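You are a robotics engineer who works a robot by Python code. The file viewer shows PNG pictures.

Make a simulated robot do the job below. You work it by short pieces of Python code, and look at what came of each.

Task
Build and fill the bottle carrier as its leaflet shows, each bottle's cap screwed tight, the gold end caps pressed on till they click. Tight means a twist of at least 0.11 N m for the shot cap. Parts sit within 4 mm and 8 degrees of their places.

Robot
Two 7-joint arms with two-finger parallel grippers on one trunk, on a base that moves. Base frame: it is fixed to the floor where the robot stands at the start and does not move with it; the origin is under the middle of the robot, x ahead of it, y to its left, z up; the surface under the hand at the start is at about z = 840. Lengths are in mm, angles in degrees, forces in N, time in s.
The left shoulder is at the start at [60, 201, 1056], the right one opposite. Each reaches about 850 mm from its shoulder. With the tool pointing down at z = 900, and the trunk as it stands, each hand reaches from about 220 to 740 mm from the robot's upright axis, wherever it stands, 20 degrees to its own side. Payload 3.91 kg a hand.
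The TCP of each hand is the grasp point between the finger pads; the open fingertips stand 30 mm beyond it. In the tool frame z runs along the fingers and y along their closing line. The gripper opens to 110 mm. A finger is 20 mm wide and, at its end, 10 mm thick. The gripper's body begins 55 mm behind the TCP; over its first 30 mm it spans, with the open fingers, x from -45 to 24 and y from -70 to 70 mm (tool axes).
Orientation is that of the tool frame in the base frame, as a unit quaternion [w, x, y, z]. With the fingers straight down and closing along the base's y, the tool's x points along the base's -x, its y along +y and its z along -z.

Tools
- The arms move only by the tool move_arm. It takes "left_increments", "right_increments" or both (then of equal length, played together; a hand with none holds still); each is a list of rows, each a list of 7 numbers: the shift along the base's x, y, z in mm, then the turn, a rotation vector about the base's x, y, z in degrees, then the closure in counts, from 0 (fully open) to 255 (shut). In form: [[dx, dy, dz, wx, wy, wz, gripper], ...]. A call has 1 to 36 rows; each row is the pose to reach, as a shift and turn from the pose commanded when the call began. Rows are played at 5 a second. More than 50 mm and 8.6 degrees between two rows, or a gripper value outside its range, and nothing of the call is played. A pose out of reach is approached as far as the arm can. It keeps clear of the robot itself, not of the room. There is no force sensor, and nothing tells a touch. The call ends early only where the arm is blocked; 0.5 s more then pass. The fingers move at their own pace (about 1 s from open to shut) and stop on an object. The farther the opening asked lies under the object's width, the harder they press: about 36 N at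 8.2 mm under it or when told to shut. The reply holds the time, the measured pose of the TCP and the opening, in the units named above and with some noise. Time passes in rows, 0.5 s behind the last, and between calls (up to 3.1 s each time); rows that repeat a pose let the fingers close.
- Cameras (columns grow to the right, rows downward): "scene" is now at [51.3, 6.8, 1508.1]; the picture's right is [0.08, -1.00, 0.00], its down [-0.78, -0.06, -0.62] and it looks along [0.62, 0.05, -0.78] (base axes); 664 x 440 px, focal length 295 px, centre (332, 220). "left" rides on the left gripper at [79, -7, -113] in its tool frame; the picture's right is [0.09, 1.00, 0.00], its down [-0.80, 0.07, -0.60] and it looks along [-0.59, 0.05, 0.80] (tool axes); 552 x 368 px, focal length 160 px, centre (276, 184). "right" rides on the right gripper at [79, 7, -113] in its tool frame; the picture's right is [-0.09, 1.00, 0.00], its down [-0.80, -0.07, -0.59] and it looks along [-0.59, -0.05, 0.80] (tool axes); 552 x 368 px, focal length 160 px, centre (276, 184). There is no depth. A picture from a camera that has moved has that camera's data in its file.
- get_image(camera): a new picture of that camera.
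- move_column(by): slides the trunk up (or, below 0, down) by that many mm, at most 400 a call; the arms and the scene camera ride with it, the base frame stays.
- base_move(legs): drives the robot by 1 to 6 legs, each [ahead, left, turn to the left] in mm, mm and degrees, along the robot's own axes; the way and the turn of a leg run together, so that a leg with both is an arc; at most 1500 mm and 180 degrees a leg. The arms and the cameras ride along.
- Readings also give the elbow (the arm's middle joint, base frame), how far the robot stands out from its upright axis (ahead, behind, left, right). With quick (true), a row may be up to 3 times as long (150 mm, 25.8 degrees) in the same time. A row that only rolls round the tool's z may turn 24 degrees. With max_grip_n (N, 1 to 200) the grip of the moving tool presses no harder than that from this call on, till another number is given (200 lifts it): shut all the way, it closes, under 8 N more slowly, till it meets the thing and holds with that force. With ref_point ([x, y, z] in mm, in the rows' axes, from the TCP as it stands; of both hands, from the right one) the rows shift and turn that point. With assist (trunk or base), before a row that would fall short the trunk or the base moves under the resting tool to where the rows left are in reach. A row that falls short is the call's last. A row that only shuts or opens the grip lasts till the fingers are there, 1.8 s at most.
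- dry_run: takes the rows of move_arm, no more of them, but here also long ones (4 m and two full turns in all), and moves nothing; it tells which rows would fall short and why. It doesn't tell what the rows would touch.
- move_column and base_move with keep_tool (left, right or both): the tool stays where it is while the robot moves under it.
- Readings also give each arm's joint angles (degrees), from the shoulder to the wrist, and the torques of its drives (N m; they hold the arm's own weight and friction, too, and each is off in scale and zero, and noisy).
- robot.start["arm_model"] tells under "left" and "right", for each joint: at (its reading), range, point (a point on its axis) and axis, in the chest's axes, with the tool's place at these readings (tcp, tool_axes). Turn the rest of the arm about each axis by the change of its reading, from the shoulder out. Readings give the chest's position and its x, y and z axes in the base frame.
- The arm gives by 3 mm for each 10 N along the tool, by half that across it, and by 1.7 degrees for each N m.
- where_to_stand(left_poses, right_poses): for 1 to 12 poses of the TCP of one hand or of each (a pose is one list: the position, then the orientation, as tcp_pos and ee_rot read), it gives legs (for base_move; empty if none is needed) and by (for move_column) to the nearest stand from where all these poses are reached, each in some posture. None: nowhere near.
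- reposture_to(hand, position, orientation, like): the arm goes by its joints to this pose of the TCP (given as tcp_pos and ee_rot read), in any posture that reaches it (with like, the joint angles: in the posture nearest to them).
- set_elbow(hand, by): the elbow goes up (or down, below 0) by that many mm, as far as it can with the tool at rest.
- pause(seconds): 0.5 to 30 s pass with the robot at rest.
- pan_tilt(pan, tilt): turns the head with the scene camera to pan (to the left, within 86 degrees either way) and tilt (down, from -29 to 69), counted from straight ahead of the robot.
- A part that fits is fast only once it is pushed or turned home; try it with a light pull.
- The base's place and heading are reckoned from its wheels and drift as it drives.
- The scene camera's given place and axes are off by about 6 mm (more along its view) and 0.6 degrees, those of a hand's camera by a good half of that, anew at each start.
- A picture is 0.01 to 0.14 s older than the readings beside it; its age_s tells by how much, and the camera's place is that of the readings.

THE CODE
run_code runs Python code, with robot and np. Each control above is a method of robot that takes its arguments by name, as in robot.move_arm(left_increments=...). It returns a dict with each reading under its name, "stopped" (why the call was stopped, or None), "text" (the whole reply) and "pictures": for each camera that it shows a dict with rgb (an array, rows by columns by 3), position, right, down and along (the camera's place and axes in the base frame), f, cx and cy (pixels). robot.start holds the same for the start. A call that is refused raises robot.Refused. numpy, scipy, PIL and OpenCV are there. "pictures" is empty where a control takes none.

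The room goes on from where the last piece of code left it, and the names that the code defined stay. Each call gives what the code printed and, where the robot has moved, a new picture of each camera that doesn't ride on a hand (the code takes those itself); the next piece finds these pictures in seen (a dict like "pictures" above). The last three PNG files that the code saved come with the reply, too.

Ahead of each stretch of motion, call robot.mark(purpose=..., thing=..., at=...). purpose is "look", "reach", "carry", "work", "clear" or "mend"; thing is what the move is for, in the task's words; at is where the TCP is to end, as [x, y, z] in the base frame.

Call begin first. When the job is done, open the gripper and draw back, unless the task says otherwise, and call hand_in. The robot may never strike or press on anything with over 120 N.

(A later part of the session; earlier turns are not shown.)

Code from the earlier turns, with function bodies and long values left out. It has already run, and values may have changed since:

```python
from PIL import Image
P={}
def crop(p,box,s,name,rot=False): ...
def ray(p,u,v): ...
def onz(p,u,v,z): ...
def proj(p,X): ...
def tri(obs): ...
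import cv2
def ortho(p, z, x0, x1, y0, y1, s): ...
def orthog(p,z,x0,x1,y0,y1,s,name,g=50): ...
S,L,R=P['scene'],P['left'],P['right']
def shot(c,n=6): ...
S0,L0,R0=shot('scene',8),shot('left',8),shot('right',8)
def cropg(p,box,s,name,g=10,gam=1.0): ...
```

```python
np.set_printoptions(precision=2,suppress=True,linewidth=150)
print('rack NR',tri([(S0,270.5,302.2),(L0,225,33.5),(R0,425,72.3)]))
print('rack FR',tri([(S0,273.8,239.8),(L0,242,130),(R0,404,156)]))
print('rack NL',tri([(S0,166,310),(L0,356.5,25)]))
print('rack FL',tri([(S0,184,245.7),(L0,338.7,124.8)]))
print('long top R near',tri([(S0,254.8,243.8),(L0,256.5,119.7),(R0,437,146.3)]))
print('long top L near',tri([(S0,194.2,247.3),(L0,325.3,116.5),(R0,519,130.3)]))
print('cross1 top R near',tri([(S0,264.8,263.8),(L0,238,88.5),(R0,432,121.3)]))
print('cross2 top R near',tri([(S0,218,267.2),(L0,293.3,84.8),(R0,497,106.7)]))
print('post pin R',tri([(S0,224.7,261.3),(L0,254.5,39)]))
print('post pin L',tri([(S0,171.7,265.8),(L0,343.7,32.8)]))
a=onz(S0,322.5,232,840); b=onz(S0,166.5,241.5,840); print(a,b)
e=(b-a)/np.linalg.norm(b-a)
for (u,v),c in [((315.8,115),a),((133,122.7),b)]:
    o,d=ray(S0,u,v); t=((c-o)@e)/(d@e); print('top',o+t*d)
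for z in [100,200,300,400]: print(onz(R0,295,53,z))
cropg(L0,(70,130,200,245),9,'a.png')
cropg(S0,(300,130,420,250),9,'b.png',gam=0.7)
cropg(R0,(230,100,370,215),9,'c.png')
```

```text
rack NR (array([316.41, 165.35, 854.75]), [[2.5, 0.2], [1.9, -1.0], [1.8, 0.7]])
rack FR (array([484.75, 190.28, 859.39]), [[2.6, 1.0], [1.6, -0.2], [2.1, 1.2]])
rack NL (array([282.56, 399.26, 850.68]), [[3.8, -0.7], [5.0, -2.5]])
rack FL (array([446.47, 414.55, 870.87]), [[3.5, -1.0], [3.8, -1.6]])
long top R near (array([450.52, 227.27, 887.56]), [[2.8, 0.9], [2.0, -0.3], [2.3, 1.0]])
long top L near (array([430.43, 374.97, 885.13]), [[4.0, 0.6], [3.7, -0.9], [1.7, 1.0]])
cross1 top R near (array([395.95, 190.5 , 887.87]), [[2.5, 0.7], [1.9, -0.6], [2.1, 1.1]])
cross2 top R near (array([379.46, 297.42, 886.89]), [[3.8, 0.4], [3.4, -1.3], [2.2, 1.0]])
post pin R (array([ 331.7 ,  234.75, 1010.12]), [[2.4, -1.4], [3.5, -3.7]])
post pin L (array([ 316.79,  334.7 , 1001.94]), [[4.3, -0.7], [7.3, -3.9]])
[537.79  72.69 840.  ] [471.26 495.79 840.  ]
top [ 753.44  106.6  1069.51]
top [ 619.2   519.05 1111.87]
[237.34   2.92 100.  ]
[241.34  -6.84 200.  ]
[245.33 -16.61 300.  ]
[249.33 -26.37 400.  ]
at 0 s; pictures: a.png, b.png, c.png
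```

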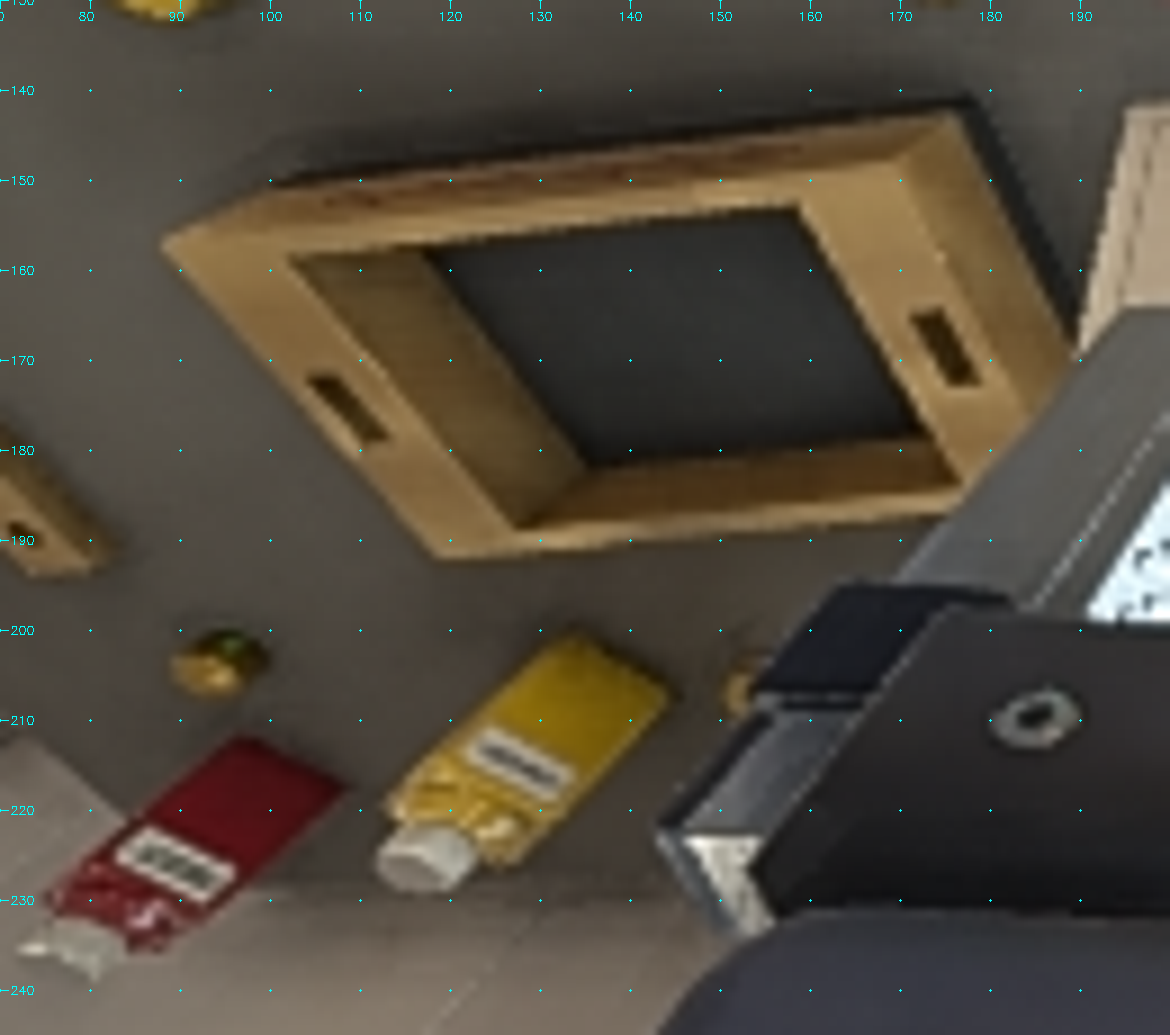

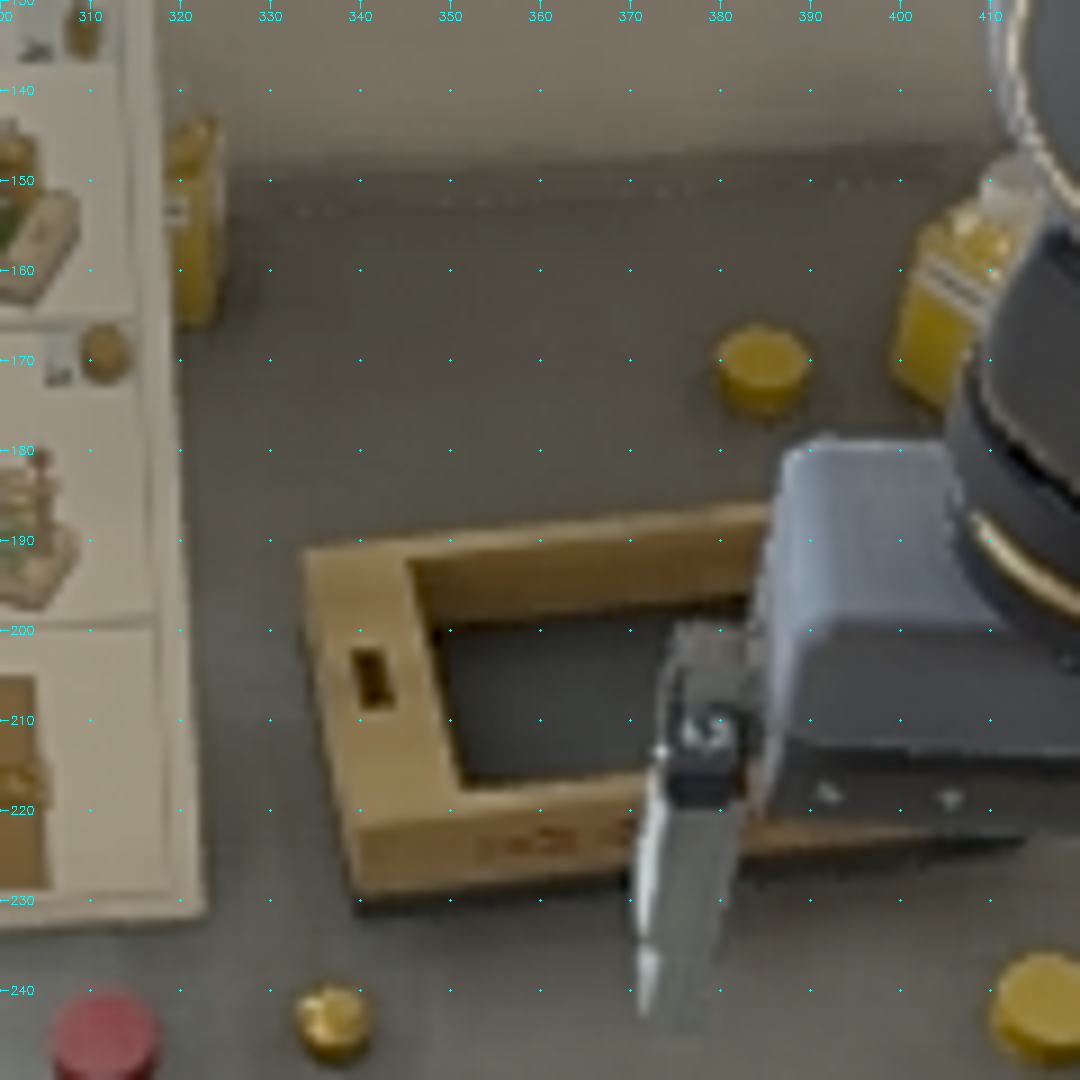

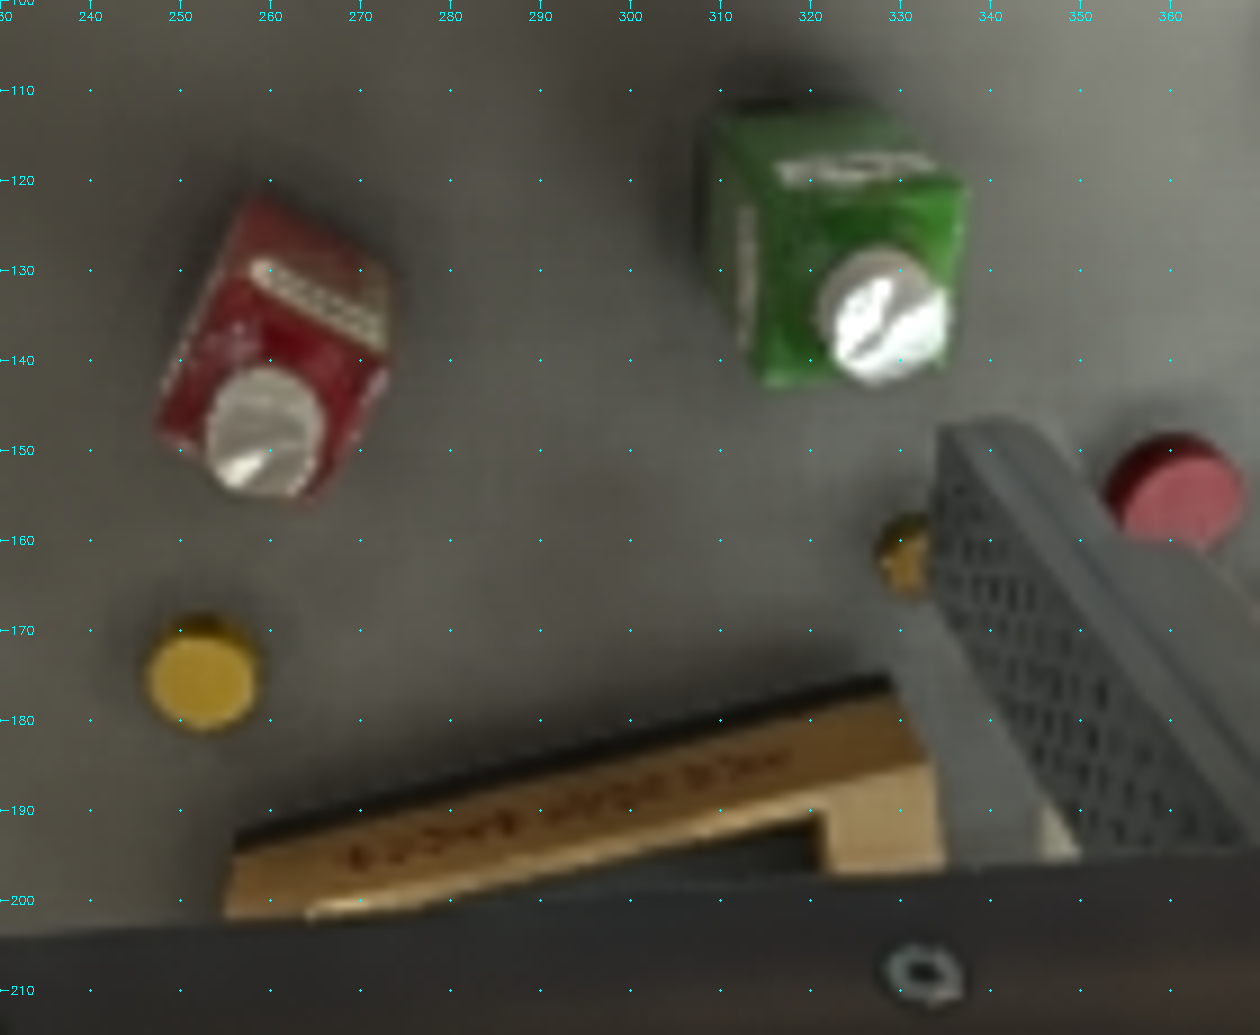

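```python
from scipy.ndimage import map_coordinates, gaussian_filter1d
def edgepts(p,a,b,n=40,w=4):
    a=np.array(a,float);b=np.array(b,float);t=(b-a)/np.linalg.norm(b-a);nn=np.array([-t[1],t[0]])
    out=[];ss=np.arange(-w,w+.01,.1)
    for k in np.linspace(0,1,n):
        c=a+(b-a)*k
        pr=0
        for dt in np.arange(-3,3.1,.5):
            q=c[None]+dt*t+ss[:,None]*nn
            pr=pr+np.stack([map_coordinates(p['f32'][...,ch],[q[:,1]-.5,q[:,0]-.5],order=1) for ch in range(3)],-1)
        g=np.linalg.norm(gaussian_filter1d(pr,6,axis=0,order=1),axis=1)
        i=np.argmax(g); out.append((k*np.linalg.norm(b-a),ss[i]))
    return np.array(out)
for nm,p,a,b in [('S table front',S0,(135,334.5),(550,303),),('R table front',R0,(115,130.3),(545,10)),('L table front',L0,(5,17),(270,0.5)),('S leaflet bottom',S0,(170,241.3),(320,232.2)),('L leaflet',L0,(197,141.5),(355,134))]:
    e=edgepts(p,a,b,20,5); print(nm,e[:,1])
```

```text
S table front [ 0.3  0.3  0.3  0.2  0.3  0.2  0.1  0.2  0.2  0.2 -0.  -0.3  4.3  1.2  0.9  4.3  1.1  4.3  1.5  1.3]
R table front [-1.5 -1.6 -1.4 -1.3 -2.2 -3.2 -3.2 -3.2 -3.2 -0.4 -0.7 -0.7 -0.9 -0.8 -0.7 -0.8 -1.  -1.1 -0.9 -1.2]
L table front [ 0.1 -0.1 -0.2 -0.5 -0.7 -0.7  0.3 -0.2 -0.1 -0.5 -0.6 -0.8 -0.8 -1.6 -1.7 -2.2 -2.3 -1.6 -0.9 -0. ]
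S leaflet bottom [-0.4 -0.5 -0.4 -0.5 -0.4 -0.3 -0.4 -0.5 -0.5 -0.5 -0.5 -0.5 -0.6 -4.1 -0.5 -4.2 -0.6 -0.3 -0.5 -0.3]
L leaflet [ 0.3 -0.   0.2  3.8  0.1  3.6 -0.   3.3 -0.  -0.   0.1 -0.1  0.1 -0.2 -0.1 -0.1 -0.2 -0.1 -0.3 -0. ]
at 0 s; pictures: none, as the robot has not moved
```

```python
from scipy.spatial.transform import Rotation as Rot
def q2R(q): return Rot.from_quat([q[1],q[2],q[3],q[0]]).as_matrix()
def R2q(R):
    q=Rot.from_matrix(R).as_quat(); return np.array([q[3],q[0],q[1],q[2]])
for h,p in [('left',L0),('right',R0)]:
    T=np.array(robot.start[h+'_tcp_pos']);Rm=q2R(robot.start[h+'_ee_rot'])
    print(h,Rm.T@(p['position']-T),Rm.T@p['right']*100,Rm.T@p['down']*100,Rm.T@p['along']*100)
    for sy in (-1,1):
        for x in (-10,10):
            X=T+Rm@np.array([x,55*sy,30]); print(sy,x,proj(p,X),proj(S0,X))
cropg(L0,(150,140,400,250),5,'a.png')
cropg(R0,(150,140,420,250),5,'b.png')
im=Image.new('RGB',(1400,1200))
cropg(S0,(150,135,260,200),9,'t.png',gam=0.7); im.paste(Image.open('t.png'),(0,0))
cropg(S0,(360,190,470,255),9,'t.png',gam=0.7); im.paste(Image.open('t.png'),(0,600)); im.crop((0,0,990,1190)).save('c.png')
import os; os.remove('t.png')
```

```text
left [  79.94   -8.44 -111.44] [ 8.59 99.63  0.02] [-80.09   6.91 -59.49] [-59.27   5.09  80.38]
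-1 -10 [223.37 169.08] [244.35 186.01]
-1 10 [221.09 151.13] [241.58 193.42]
1 -10 [328.23 176.72] [189.38 182.89]
1 10 [333.88 159.98] [185.43 190.16]
right [  79.53    6.9  -112.84] [-8.8  99.61 -0.2 ] [-79.94  -7.18 -59.64] [-59.43  -5.09  80.26]
-1 -10 [225.35 175.4 ] [440.73 242.01]
-1 10 [219.8  158.66] [442.41 251.25]
1 -10 [329.76 167.46] [380.24 238.04]
1 10 [332.09 149.5 ] [380.48 247.09]
at 0 s; pictures: a.png, b.png, c.png
```

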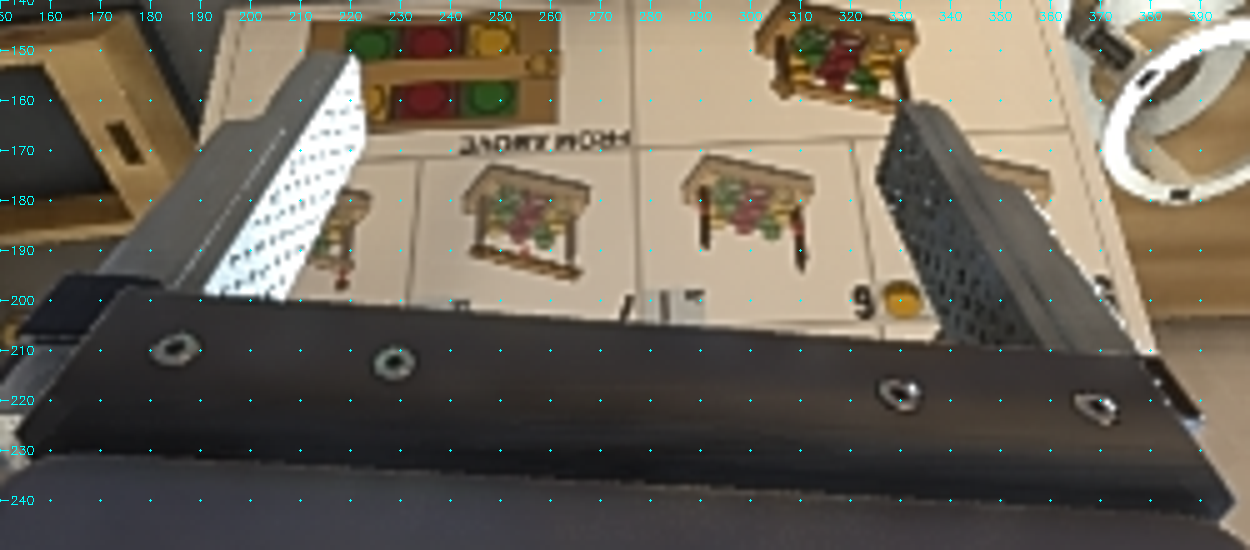

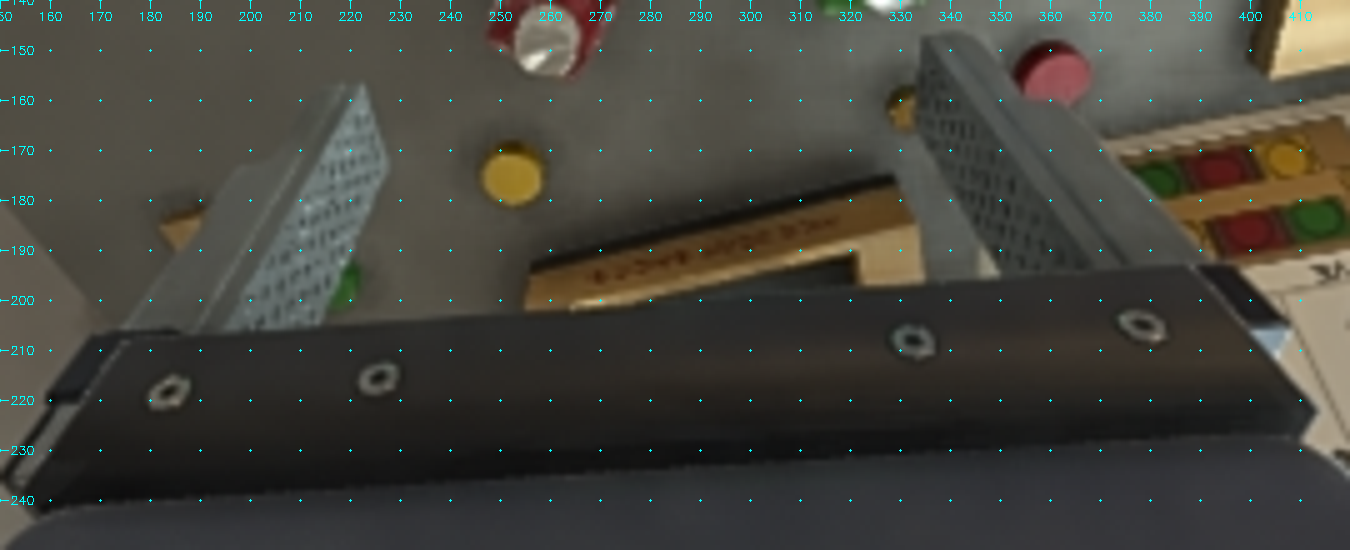

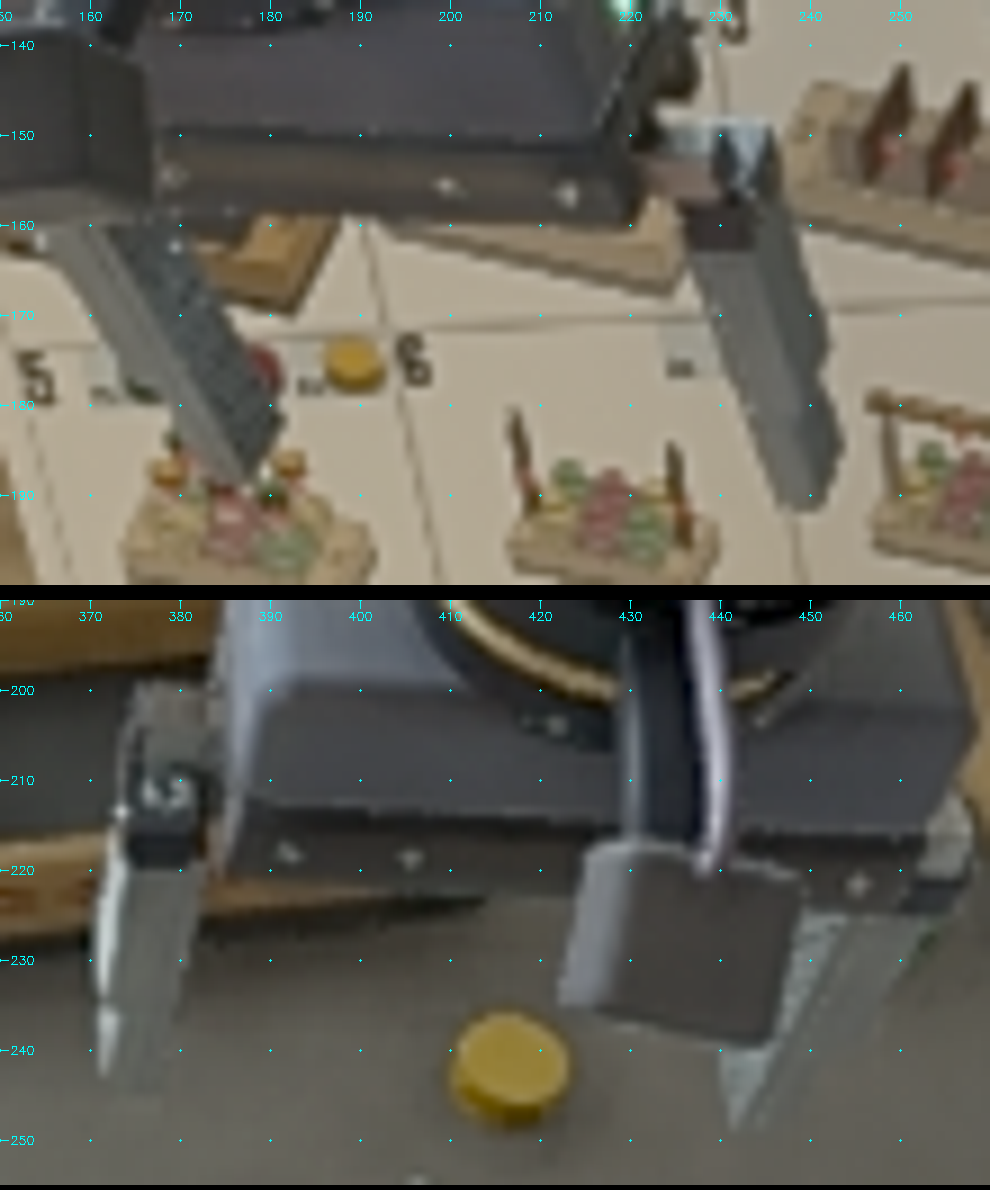

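```python
from scipy.optimize import least_squares
c5,s5=np.cos(np.radians(5)),np.sin(np.radians(5))
def mount(h):
    s=1 if h=='left' else -1
    a=np.array([-0.5945*c5,s*0.5945*s5,0.8041]);a/=np.linalg.norm(a); r=np.array([s*s5,c5,0]); d=np.cross(a,r)
    return np.stack([r,d,a],1),np.array([79.3,-7.0*s,-113.0])
def camR(p):
    M=np.stack([p['right'],p['down'],p['along']],1);U,_,V=np.linalg.svd(M);return U@V
def toolpose(p):
    Rm,t=mount(p['cam']);Rt=camR(p)@Rm.T;return Rt,p['position']-Rt@t
for p in (L0,R0): print(toolpose(p)[1],Rot.from_matrix(toolpose(p)[0]@np.diag([-1,1,-1])).as_rotvec(degrees=True))
CAL={c:np.zeros(7) for c in ['scene','left','right']}
def cal(p,C=None,extra=None):
    c=(C or CAL)[p['cam']];Rc=camR(p);pos=p['position']+Rc@c[:3];Rc=Rc@Rot.from_rotvec(c[3:6],degrees=True).as_matrix()
    q=dict(p);q.update(position=pos,right=Rc[:,0],down=Rc[:,1],along=Rc[:,2],f=p['f']*(1+c[6]/100));return q
PIC={'S0':S0,'L0':L0,'R0':R0}
W={ # world points
'rackNR':{'S0':(270.5,302.2),'L0':(225,33.5),'R0':(425,72.3)},
'rackFR':{'S0':(273.8,239.8),'L0':(242,130),'R0':(404,156)},
'rackNL':{'S0':(166,310),'L0':(356.5,25)},
'rackFL':{'S0':(184,245.7),'L0':(338.7,124.8)},
'longR':{'S0':(254.8,243.8),'L0':(256.5,119.7),'R0':(437,146.3)},
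'longL':{'S0':(194.2,247.3),'L0':(325.3,116.5),'R0':(519,130.3)},
'c1R':{'S0':(264.8,263.8),'L0':(238,88.5),'R0':(432,121.3)},
'c2R':{'S0':(218,267.2),'L0':(293.3,84.8),'R0':(497,106.7)},
'pinR':{'S0':(224.7,261.3),'L0':(254.5,39)},
'pinL':{'S0':(171.7,265.8),'L0':(343.7,32.8)},
'trayNL':{'S0':(339.7,222),'L0':(170,147.7),'R0':(333.5,184.7)},
'trayiNL':{'S0':(351.5,217.9),'L0':(158.7,152.7),'R0':(320.8,189.8)},
'traybNL':{'S0':(339.3,231.7),'L0':(177.8,141),'R0':(328.7,174.8)},
'traybNR':{'L0':(101,149.5),'R0':(256.3,192.2)},
'trayiFL':{'S0':(345.2,192.3),'L0':(177,183.7)},
'mortL':{'S0':(341.4,205.3),'L0':(175.1,168.8)},
'leafR':{'S0':(322.8,231.7),'L0':(195,141.3)},
'leafL':{'S0':(166.3,241.6),'L0':(358,133.5),'R0':(530,137.3)},
'capY1':{'S0':(416.5,241.3),'L0':(85.5,125),'R0':(252.5,175.8)},
'tableR':{'S0':(556,302.8),'R0':(109.5,131.3)},
}
TO=[('L0','left',k,uv) for k,uv in [('s-o',(185,209.7)),('s-i',(228.8,212.5)),('s+i',(330,218.8)),('s+o',(369.3,221.6)),('t-+',(221.7,151.2)),('t--',(223.6,168)),('t++',(330.8,160.2)),('t+-',(325,176))]]
TO+=[('R0','right',k,uv) for k,uv in [('s-o',(183.8,218.2)),('s-i',(225.6,215.6)),('s+i',(332.6,208.2)),('s+o',(378.4,205)),('t-+',(222.6,156.8)),('t--',(227.6,173)),('t++',(334.2,147.3)),('t+-',(332.6,164))]]
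TO+=[('S0','left',k,uv) for k,uv in [('s+i',(169.3,154.3)),('s-i',(199.5,155.6)),('s-o',(213.2,156.4)),('t++',(177.5,188.8)),('t+-',(181.5,182))]]
TO+=[('S0','right',k,uv) for k,uv in [('s+o',(392.3,218.1)),('s+i',(405.7,218.7)),('s-o',(455.2,221.6)),('t-+',(442,248.7)),('t--',(440,240))]]
def toolpt(k,g):
    sy=1 if k[1]=='+' else -1
    if k[0]=='s': return np.array([g[0],sy*(g[1] if k[2]=='i' else g[2]),g[3]])
    return np.array([g[4]*(1 if k[2]=='+' else -1),sy*g[5],g[6]])
def BA(fs=0.5):
    names=list(W); X0=np.array([tri([(PIC[k],*uv) for k,uv in W[n].items()])[0] for n in names])
    g0=np.array([24,23,43,-62,9.5,55,30.]);gs=np.array([2,20,20,20,1,0.3,0.5])
    def un(x): return {'scene':x[:7],'left':x[7:14],'right':x[14:21]},x[21:28],x[28:].reshape(-1,3)
    def res(x,show=False):
        C,g,X=un(x);Q={k:cal(p,C) for k,p in PIC.items()};r=[]
        for n,Xi in zip(names,X):
            rr=[(proj(Q[k],Xi)-uv) for k,uv in W[n].items()];r+=[a/.4 for a in rr]
            if show: print(n,Xi,np.concatenate(rr))
        for k,h,t,uv in TO:
            Rt,T=toolpose(L0 if h=='left' else R0);e=proj(Q[k],T+Rt@toolpt(t,g))-uv;r.append(e/(.3 if t[0]=='s' else .6))
            if show: print(k,h,t,e)
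        r+=[C['scene']/[4,4,10,.5,.5,.5,fs],C['left']/[2,2,4,.3,.3,.3,fs],C['right']/[2,2,4,.3,.3,.3,fs],(g-g0)/gs]
        return np.concatenate(r)
    s=least_squares(res,np.r_[np.zeros(21),g0,X0.ravel()],loss='soft_l1');res(s.x,True);C,g,X=un(s.x);print(s.cost,C,g);return C,g,dict(zip(names,X))
C,g,XW=BA(0.01)
C2,g2,XW2=BA(2)
```

```text
[ 435.43  263.24 1129.38] [-0.01  0.09  0.04]
[ 360.86 -111.87 1092.34] [ 0.1  -0.03 -0.05]
rackNR [316.47 160.37 857.56] [ 0.12  0.11 -0.06  0.28  0.1  -0.18]
rackFR [484.88 185.67 859.17] [ 0.03  0.02  0.01  0.03  0.02 -0.01]
rackNL [283.09 389.77 855.33] [-0.08  0.   -0.07  0.  ]
rackFL [451.33 413.56 857.45] [ 0. -0.  0. -0.]
longR [450.34 222.21 888.23] [-0.13 -0.03 -0.13  0.19 -0.02 -0.22]
longL [428.89 366.33 890.61] [-0.14 -0.27 -0.05 -0.11 -0.07 -0.08]
c1R [395.69 185.55 889.17] [-0.23  0.07 -0.16  0.15 -0.03 -0.08]
c2R [379.04 290.8  890.52] [ 0.13 -0.19  0.14 -0.11 -0.03 -0.02]
pinR [ 331.79  228.76 1003.61] [-0.25  0.14 -0.13  0.08]
pinL [ 316.82  327.89 1000.65] [-0.32  0.03 -0.16  0.02]
trayNL [535.64  16.82 885.17] [-0.01  0.06 -0.07  0.26  0.04 -0.2 ]
trayiNL [550.63 -13.76 885.63] [ 0.03  0.26  0.03 -0.05  0.03  0.34]
traybNL [534.11  16.11 844.08] [ 0.29  0.09  0.11 -0.12  0.16  0.22]
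traybNR [ 573.66 -188.75  849.95] [ 0.1  -0.53 -0.05  0.83]
trayiFL [641.3    7.02 888.24] [-0.01  0.02 -0.01  0.02]
mortL [592.06  15.21 888.17] [ 0.03 -0.09  0.03 -0.09]
leafR [529.67  61.54 846.59] [ 0.05 -0.1   0.05 -0.1 ]
leafL [469.88 473.95 845.14] [ 0.02 -0.53  0.12 -0.31 -0.08 -0.04]
capY1 [ 510.31 -187.48  854.32] [ 0.2  -0.01 -0.03  0.13  0.21 -0.19]
tableR [ 371.61 -499.21  834.98] [-0.06  0.1  -0.05  0.11]
L0 left s-o [ 0.13 -0.11]
L0 left s-i [-0.08 -0.05]
L0 left s+i [-0.04  0.27]
L0 left s+o [0.14 0.05]
L0 left t-+ [-0.3  -0.36]
L0 left t-- [-0.26 -0.52]
L0 left t++ [-0.36  0.04]
L0 left t+- [ 0.3 -0.3]
R0 right s-o [-0.07 -0.19]
R0 right s-i [ 0.04 -0.31]
R0 right s+i [-0.02  0.14]
R0 right s+o [-0.01  0.36]
R0 right t-+ [ 0.03 -0.08]
R0 right t-- [ 0.11 -0.18]
R0 right t++ [0.43 0.16]
R0 right t+- [-0.37  0.7 ]
S0 left s+i [-0.09  0.18]
S0 left s-i [0.74 0.34]
S0 left s-o [-0.17  0.14]
S0 left t++ [ 0.25 -0.29]
S0 left t+- [ 0.2  -0.62]
S0 right s+o [-0.08 -0.18]
S0 right s+i [0.59 0.02]
S0 right s-o [-0.05 -0.08]
S0 right t-+ [-0.39 -0.1 ]
S0 right t-- [-0.09 -0.42]
22.474763146856425 {'scene': array([ 3.45,  2.86, 15.71, -0.17,  0.39,  0.4 , -0.  ]), 'left': array([-0.45, -0.15, -4.25, -0.  ,  0.2 , -0.34,  0.  ]), 'right': array([-3.41,  2.47, -0.22, -0.02,  0.27,  0.17, -0.  ])} [ 22.45  25.24  45.91 -61.84   9.52  55.02  30.05]
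rackNR [316.57 160.44 857.28] [ 0.1   0.09 -0.04  0.21  0.09 -0.14]
rackFR [485.11 185.77 858.79] [ 0.01  0.01 -0.01  0.02  0.01 -0.01]
rackNL [283.21 389.84 855.03] [-0.05  0.   -0.04  0.  ]
rackFL [451.48 413.55 857.23] [ 0.03 -0.01  0.03 -0.01]
longR [450.52 222.29 887.94] [-0.15 -0.04 -0.13  0.18 -0.02 -0.23]
longL [429.09 366.37 890.33] [-0.11 -0.29 -0.03 -0.1  -0.06 -0.09]
c1R [395.85 185.63 888.89] [-0.25  0.06 -0.16  0.12 -0.04 -0.06]
c2R [379.21 290.86 890.26] [ 0.15 -0.21  0.16 -0.12 -0.03 -0.03]
pinR [ 331.87  228.78 1003.52] [-0.24  0.13 -0.13  0.08]
pinL [ 316.89  327.86 1000.61] [-0.31  0.03 -0.16  0.02]
trayNL [536.11  16.8  884.49] [-0.05  0.06 -0.09  0.29  0.01 -0.22]
trayiNL [551.16 -13.84 884.84] [-0.01  0.28  0.01 -0.02  0.01  0.3 ]
traybNL [534.6   16.1  843.28] [ 0.24  0.1   0.1  -0.11  0.14  0.22]
traybNR [ 574.59 -189.5   848.5 ] [ 0.09 -0.5  -0.05  0.77]
trayiFL [642.16   6.85 887.14] [-0.01  0.07 -0.02  0.07]
mortL [592.76  15.08 887.19] [ 0.02 -0.06  0.02 -0.05]
leafR [530.2   61.49 845.68] [ 0.04 -0.09  0.04 -0.08]
leafL [470.13 474.02 844.78] [ 0.06 -0.54  0.16 -0.28 -0.08 -0.06]
capY1 [ 511.01 -188.1   853.1 ] [ 0.2   0.01 -0.03  0.15  0.23 -0.19]
tableR [ 370.86 -498.69  836.25] [-0.05  0.09 -0.04  0.09]
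L0 left s-o [ 0.15 -0.12]
L0 left s-i [-0.07 -0.06]
L0 left s+i [-0.05  0.27]
L0 left s+o [0.12 0.06]
L0 left t-+ [-0.37 -0.39]
L0 left t-- [-0.33 -0.53]
L0 left t++ [-0.32  0.04]
L0 left t+- [ 0.34 -0.28]
R0 right s-o [-0.06 -0.19]
R0 right s-i [ 0.01 -0.31]
R0 right s+i [-0.04  0.14]
R0 right s+o [0.02 0.36]
R0 right t-+ [ 0.14 -0.06]
R0 right t-- [ 0.22 -0.17]
R0 right t++ [0.47 0.15]
R0 right t+- [-0.32  0.68]
S0 left s+i [-0.13  0.17]
S0 left s-i [0.74 0.34]
S0 left s-o [-0.16  0.14]
S0 left t++ [ 0.22 -0.28]
S0 left t+- [ 0.17 -0.61]
S0 right s+o [-0.07 -0.18]
S0 right s+i [0.61 0.02]
S0 right s-o [-0.02 -0.08]
S0 right t-+ [-0.42 -0.11]
S0 right t-- [-0.12 -0.42]
22.236305801999954 {'scene': array([ 3.17,  2.72, 16.27, -0.18,  0.42,  0.4 , -0.11]), 'left': array([-0.48, -0.1 , -4.45,  0.02,  0.21, -0.35,  0.24]), 'right': array([-3.3 ,  2.5 , -0.1 , -0.01,  0.21,  0.18, -0.14])} [ 22.39  25.26  45.94 -61.81   9.52  55.02  30.05]
at 0 s; pictures: none, as the robot has not moved
```

```python
CAL.update(C)
s0,l0,r0=cal(S0),cal(L0),cal(R0)
a,b=XW['leafR'],XW['leafL'];e=(b-a)/np.linalg.norm(b-a)
for (u,v),c in [((315.8,115),a),((133,122.7),b)]:
    o,d=ray(s0,u,v); t=((c-o)@e)/(d@e); print('top',o+t*d)
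print('grid',tri([(s0,243.5,204),(l0,277,169.3),(r0,436,160)]))
for n,uv in dict(oNL=(170,147.7),oNR=(87.5,157),oFR=(118.5,192),iNL=(158.7,152.7),iNR=(102,158.7),iFR=(127.3,188.8),iFL=(177,183.7),mL=(175.1,168.8),mR=(108.7,175.4)).items(): print(n,onz(l0,*uv,886.5))
orthog(l0,886.5,500,760,-260,80,3.5,'a.png',g=20)
orthog(s0,886.5,500,760,-260,80,3.5,'b.png',g=20)
print(onz(s0,323.5,166,841), onz(s0,384.7,170,854),onz(s0,400,150.5,841),onz(s0,335,153,841))
print(onz(l0,134,200.5,841),onz(l0,144.5,207,841),onz(l0,97,211.7,841),onz(l0,108.5,217.5,841))
print(onz(l0,117,226,930),onz(l0,77,236,930))
for u,v in [(330,372),(250,385),(400,380)]:
    print([onz(s0,u,v,z) for z in (1200,1100,1000,900)])
```

```text
top [ 820.86  104.35 1015.64]
top [ 614.53  495.84 1106.88]
grid (array([543.55, 274.69, 886.6 ]), [[0.1, 10.0], [-0.5, -9.0], [3.4, 19.6]])
oNL [534.26  18.06 886.5 ]
oNR [ 579.09 -193.08  886.5 ]
oFR [ 689.47 -170.94  886.5 ]
iNL [550.28 -13.22 886.5 ]
iNR [ 580.62 -159.81  886.5 ]
iFR [ 674.71 -140.2   886.5 ]
iFL [642.61   5.85 886.5 ]
mL [593.45  13.95 886.5 ]
mR [ 631.6  -169.19  886.5 ]
[801.71  84.08 841.  ] [ 781.97 -114.9   854.  ] [ 901.23 -174.51  841.  ] [871.37  50.41 841.  ]
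[ 766.15 -190.56  841.  ] [ 794.73 -166.98  841.  ] [ 835.58 -346.63  841.  ] [ 863.98 -321.41  841.  ]
[ 789.35 -188.69  930.  ] [ 853.92 -341.65  930.  ]
[array([ 116.77,    9.53, 1200.  ]), array([ 136.38,   11.42, 1100.  ]), array([ 155.98,   13.31, 1000.  ]), array([175.59,  15.21, 900.  ])]
[array([ 101.41,   79.12, 1200.  ]), array([ 115.79,  104.68, 1100.  ]), array([ 130.18,  130.24, 1000.  ]), array([144.56, 155.8 , 900.  ])]
[array([ 114.76,  -53.14, 1200.  ]), array([ 133.68,  -72.56, 1100.  ]), array([ 152.6 ,  -91.98, 1000.  ]), array([ 171.52, -111.4 ,  900.  ])]
at 0 s; pictures: a.png, b.png
```

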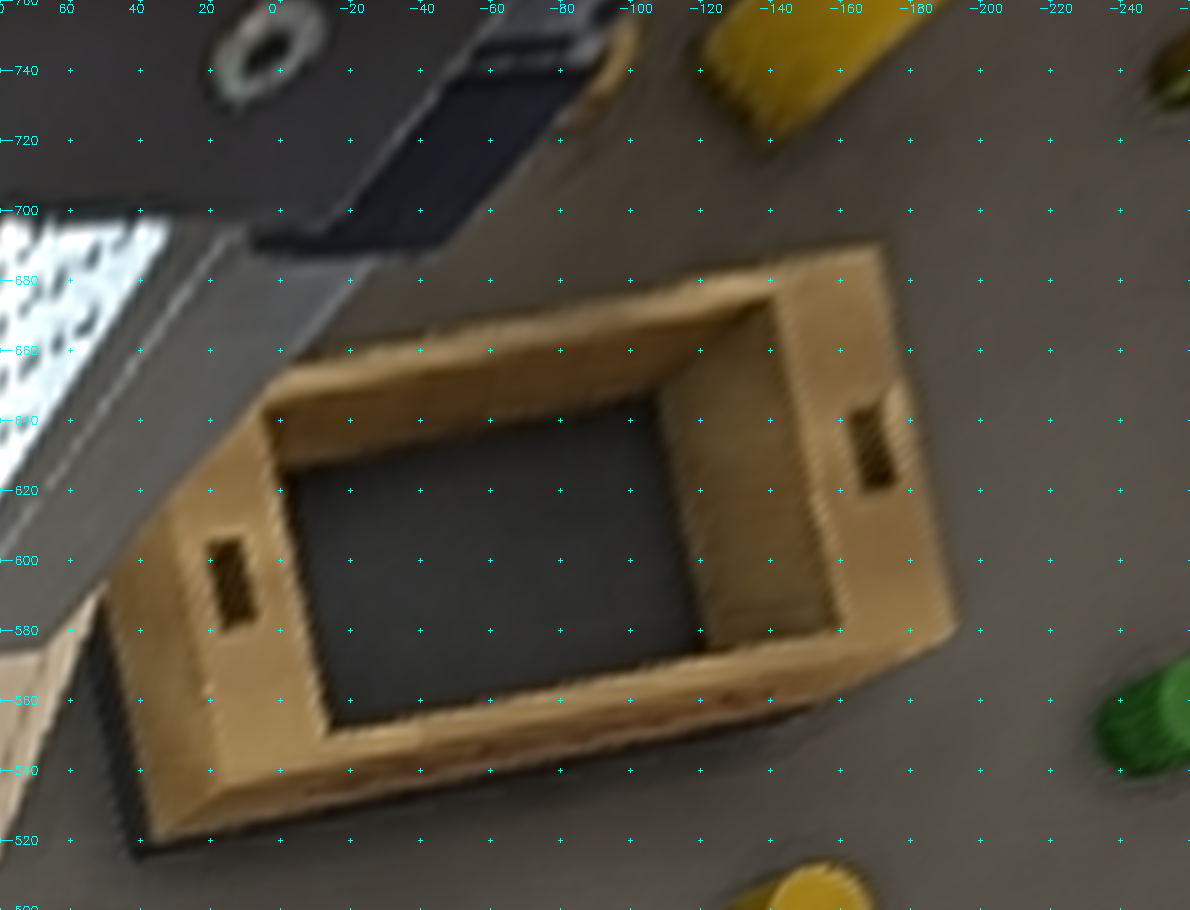

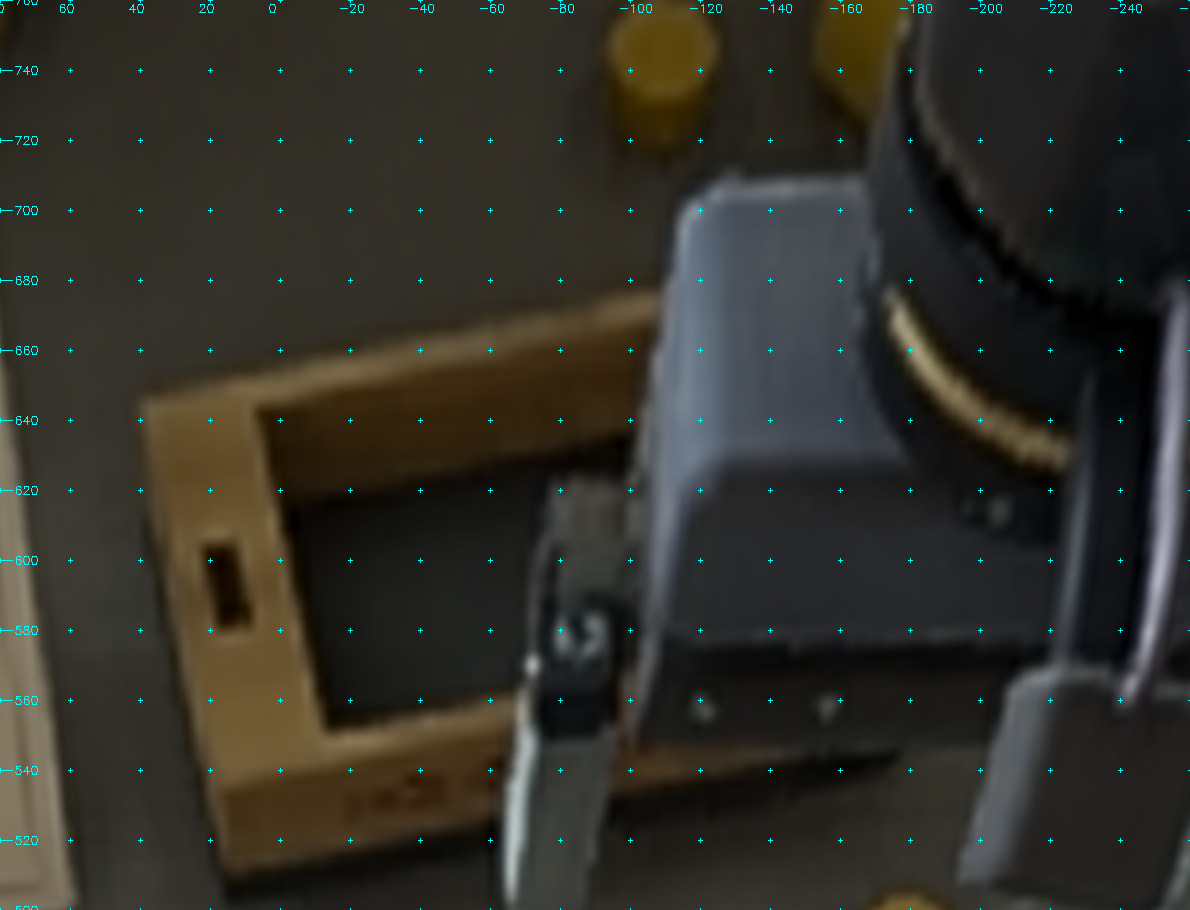

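```python
print('leaf top R proj',proj(s0,[674.5,83,1107]))
for uv in [(125,0),(185,107)]: print('wall',onz(r0,*uv,0))
print('wall S',onz(s0,497,345,0),onz(s0,517,398,0))
def ontool(p,u,v,ax,val):
    Rt,T=toolpose(p);o,d=ray(cal(p),u,v);o=Rt.T@(o-T);d=Rt.T@d;return o+d*(val-o[ax])/d[ax]
for p,uvs in [(L0,[(153,228),(397,241),(176,198),(379,211.5)]),(R0,[(158,242),(413,222),(175,207.5),(389,193)])]:
    print([ontool(p,*uv,0,22.4) for uv in uvs])
for p,uvs in [(L0,[(109,298),(436,305)]),(R0,[(113,315),(468,295)])]:
    print([ontool(p,*uv,0,25) for uv in uvs])
AM=robot.start['arm_model']
def FK(h,q,chest=None):
    m=AM[h];Rm=np.eye(3);t=np.zeros(3);pts=[]
    for i in range(7):
        p=np.array(m['point'][i]);pts.append(Rm@p+t)
        a=np.array(m['axis'][i]);Ri=Rot.from_rotvec(a/np.linalg.norm(a)*np.radians(q[i]-m['at'][i])).as_matrix()
        t=Rm@(p-Ri@p)+t;Rm=Rm@Ri
    T=Rm@np.array(m['tcp'])+t;Rt=Rm@np.array(m['tool_axes']).T;pts=np.array(pts)
    if chest is not None:
        c,A=chest;T=c+A@T;Rt=A@Rt;pts=pts@A.T+c
    return T,Rt,pts
R_NOM=np.diag([-1.,1,-1])
def Rz(a): return Rot.from_euler('z',a,degrees=True).as_matrix()
def ori(yaw,tilt=0):
    # tilt>0: hand leans back to its camera's side (fingers point forward)
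    return Rz(yaw)@Rot.from_euler('y',-tilt,degrees=True).as_matrix()@R_NOM
def IK(h,T,Rt,q0,chest):
    rg=np.array(AM[h]['range']);q0=np.clip(q0,rg[:,0]+.01,rg[:,1]-.01)
    def f(q):
        a,b,_=FK(h,q,chest);return np.r_[a-T,3*Rot.from_matrix(b@Rt.T).as_rotvec(degrees=True),0.01*(q-q0)]
    s=least_squares(f,q0,bounds=(rg[:,0],rg[:,1]));return s.x,np.linalg.norm(s.fun[:6])
def chest_at(x,y,hd,dz=0): return np.array([x,y,1055.8+dz])+Rz(hd)@[1.8,0,0],Rz(hd)
ch=chest_at(105,-15,8)
def tr(h,T,yaw,tilt=0,ch=None):
    q,e=IK(h,np.array(T,float),ori(yaw,tilt),np.array(AM[h]['at']),ch);print(h,T,yaw,tilt,'err %.1f'%e,q.round(0),'elbow',FK(h,q,ch)[2][3].round(0))
for a in [('left',[440,294,900],-81.6),('left',[612,-77,900],-78.2),('left',[600,-107,905],11.8,25),('left',[648,-97,905],11.8,-15),('left',[332,229,990],-81.6),('left',[317,328,990],-81.6),('left',[632,-169,1030],11.8),('left',[366,110,872],0),('right',[390,-19,946],0),('right',[854,-342,946],41,0),('right',[830,-360,944],41,20),('right',[789,-189,946],40,0),('right',[810,90,944],70,25)]:
    tr(*a,ch=ch)
```

```text
leaf top R proj [316.69 115.25]
wall [ -46.69 -834.99    0.  ]
wall [ 458.52 -744.2     0.  ]
wall S [ 527.63 -766.17    0.  ] [ 307.29 -792.23    0.  ]
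[array([ 22.4 , -54.  , -73.23]), array([ 22.4 ,  53.93, -72.53]), array([ 22.4 , -53.88, -54.26]), array([ 22.4 ,  55.33, -53.84])]
[array([ 22.4 , -51.12, -74.58]), array([ 22.4 ,  54.31, -72.14]), array([ 22.4 , -54.45, -53.85]), array([ 22.4 ,  55.03, -53.95])]
[array([ 25.  , -49.62, -99.15]), array([ 25.  ,  49.44, -97.97])]
[array([ 25.  , -47.53, -99.94]), array([ 25.  ,  49.65, -98.41])]
left [440, 294, 900] -81.6 0 err 0.0 [ 16.  22.  11. 120. -38.  42. -66.] elbow [ 239.  349. 1337.]
left [612, -77, 900] -78.2 0 err 0.0 [-30.  67.  15.  65. -33.  66. -31.] elbow [ 419.  132. 1232.]
left [600, -107, 905] 11.8 25 err 0.0 [-57.  64. -16.  81. -30.  39.  73.] elbow [ 325.   29. 1284.]
left [648, -97, 905] 11.8 -15 err 0.0 [-33.  84.   4.  28. -11.  91.  43.] elbow [ 438.   75. 1155.]
left [332, 229, 990] -81.6 0 err 0.0 [-14.  -6.  -3. 136. -24.  56. -63.] elbow [  86.  310. 1369.]
left [317, 328, 990] -81.6 0 err 0.0 [-10. -11. -22. 132. -29.  57. -86.] elbow [  56.  306. 1364.]
left [632, -169, 1030] 11.8 0 err 0.0 [-46.  78.   2.  21. -15.  96.  51.] elbow [ 391.   27. 1205.]
left [366, 110, 872] 0 0 err 0.0 [-38.  33. -11. 136. -29.  24.  48.] elbow [ 280.  204. 1362.]
right [390, -19, 946] 0 0 err 0.0 [-36.  24.   4. 128. -25.  44.  68.] elbow [ 307. -221. 1374.]
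right [854, -342, 946] 41 0 err 20.5 [ 16.  75.   4.   2. -24.  92. -52.] elbow [ 519. -276. 1109.]
right [830, -360, 944] 41 20 err 0.0 [ 28.  59.  17.  33. -17.  71. -54.] elbow [ 472. -356. 1175.]
right [789, -189, 946] 40 0 err 0.0 [  6.  59.   7.  43. -27.  79. -28.] elbow [ 489. -252. 1212.]
right [810, 90, 944] 70 25 err 0.0 [ -9.  75.  19.  29. -20.  67. -45.] elbow [ 509. -143. 1157.]
at 0 s; pictures: none, as the robot has not moved
```

```python
LOG=[]
GRIP={'left':0,'right':0}
CMD={}
def g_of(mm): return float(np.clip(round(255*(1-mm/110.)),0,255))
def meas(h):
    p=robot.get_image(camera=h)['pictures'][h];p=dict(p);p['cam']=h;Rt,T=toolpose(p);return T,Rt
def ypr(Rt):
    return Rot.from_matrix(Rt@R_NOM.T).as_euler('ZYX',degrees=True)
def sync(*hs):
    for h in hs: CMD[h]=meas(h)
def show(r,hs=('left','right')):
    LOG.append({k:v for k,v in r.items() if k!='pictures'})
    print('t',r.get('time_s'),'stopped',r['stopped'])
    for h in hs:
        T,Rt=meas(h)
        s=f"{h} read {np.array(r[h+'_tcp_pos'])} cam {T} ypr {ypr(Rt)} gap {r[h+'_finger_gap']} q {np.array(r[h+'_joint angles']).round(0)} elbow {np.array(r[h+'_elbow']).round(0)}"
        if h in CMD: s+=f"\n   dev {T-CMD[h][0]} read-dev {np.array(r[h+'_tcp_pos'])-CMD[h][0]} rot {Rot.from_matrix(Rt@CMD[h][1].T).as_rotvec(degrees=True)} tq {np.array(r[h+'_joint torques'])}"
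        print(s)
    print('base',r['robot x, y, heading'],'chest',r['chest position'])
robot.mark(purpose='reach',thing='long divider',at=[440,294,900])
r=robot.base_move(legs=[[105,-20,8]])
print(r['text']); show(r)
S1,L1,R1=shot('scene'),shot('left'),shot('right')
def full(p,name,s=2,rot=False):
    im=Image.fromarray(p['rgb']);im=im.resize((im.width*s,im.height*s),Image.BICUBIC)
    (im.rotate(180) if rot else im).save(name)
full(L1,'a.png');full(R1,'b.png')
```

```text
time_s: 1.5
left_tcp_pos: [501.7, 311.6, 1128.9]
left_ee_rot: [-0.002, -0.072, 0.997, 0.0]
left_finger_gap: 109.8
left_joint angles: [-6.4, 11.8, -0.9, 86.8, -19.9, 83.8, 8.1]
left_joint torques: [-2.52, -7.49, 1.7, -7.77, 0.02, -0.01, 0.07]
left_elbow: [190.4, 310.7, 1370.1]
right_tcp_pos: [478.4, -70.5, 1092.7]
right_ee_rot: [-0.002, -0.071, 0.998, 0.0]
right_finger_gap: 110.1
right_joint angles: [-23.1, 10.6, 7.0, 105.2, -19.1, 75.6, 36.7]
right_joint torques: [-2.49, -10.29, 1.26, -7.62, 0.04, 0.21, 0.04]
right_elbow: [264.1, -283.1, 1376.3]
trunk travel left (down, up): [-500.0, 90.0]
robot x, y, heading: [109.0, -14.6, 8.1]
stands out: [483.0, 287.0, 373.0, 365.0]
chest position: [106.6, -12.0, 1056.3]
chest axes: [[0.9899, 0.1417, -0.0019], [-0.1417, 0.9899, -0.0002], [0.0019, 0.0005, 1.0]]
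head pan, tilt: [4.6, 51.3]
t 1.5 stopped None
left read [ 501.7  311.6 1128.9] cam [ 501.97  310.75 1127.98] ypr [ 8.18  0.23 -0.05] gap 109.8 q [ -6.  12.  -1.  87. -20.  84.   8.] elbow [ 190.  311. 1370.]
right read [ 478.4  -70.5 1092.7] cam [ 478.49  -72.43 1091.75] ypr [8.13 0.25 0.03] gap 110.1 q [-23.  11.   7. 105. -19.  76.  37.] elbow [ 264. -283. 1376.]
base [109.0, -14.6, 8.1] chest [106.6, -12.0, 1056.3]
at 2 s; pictures: scene, a.png, b.png
```

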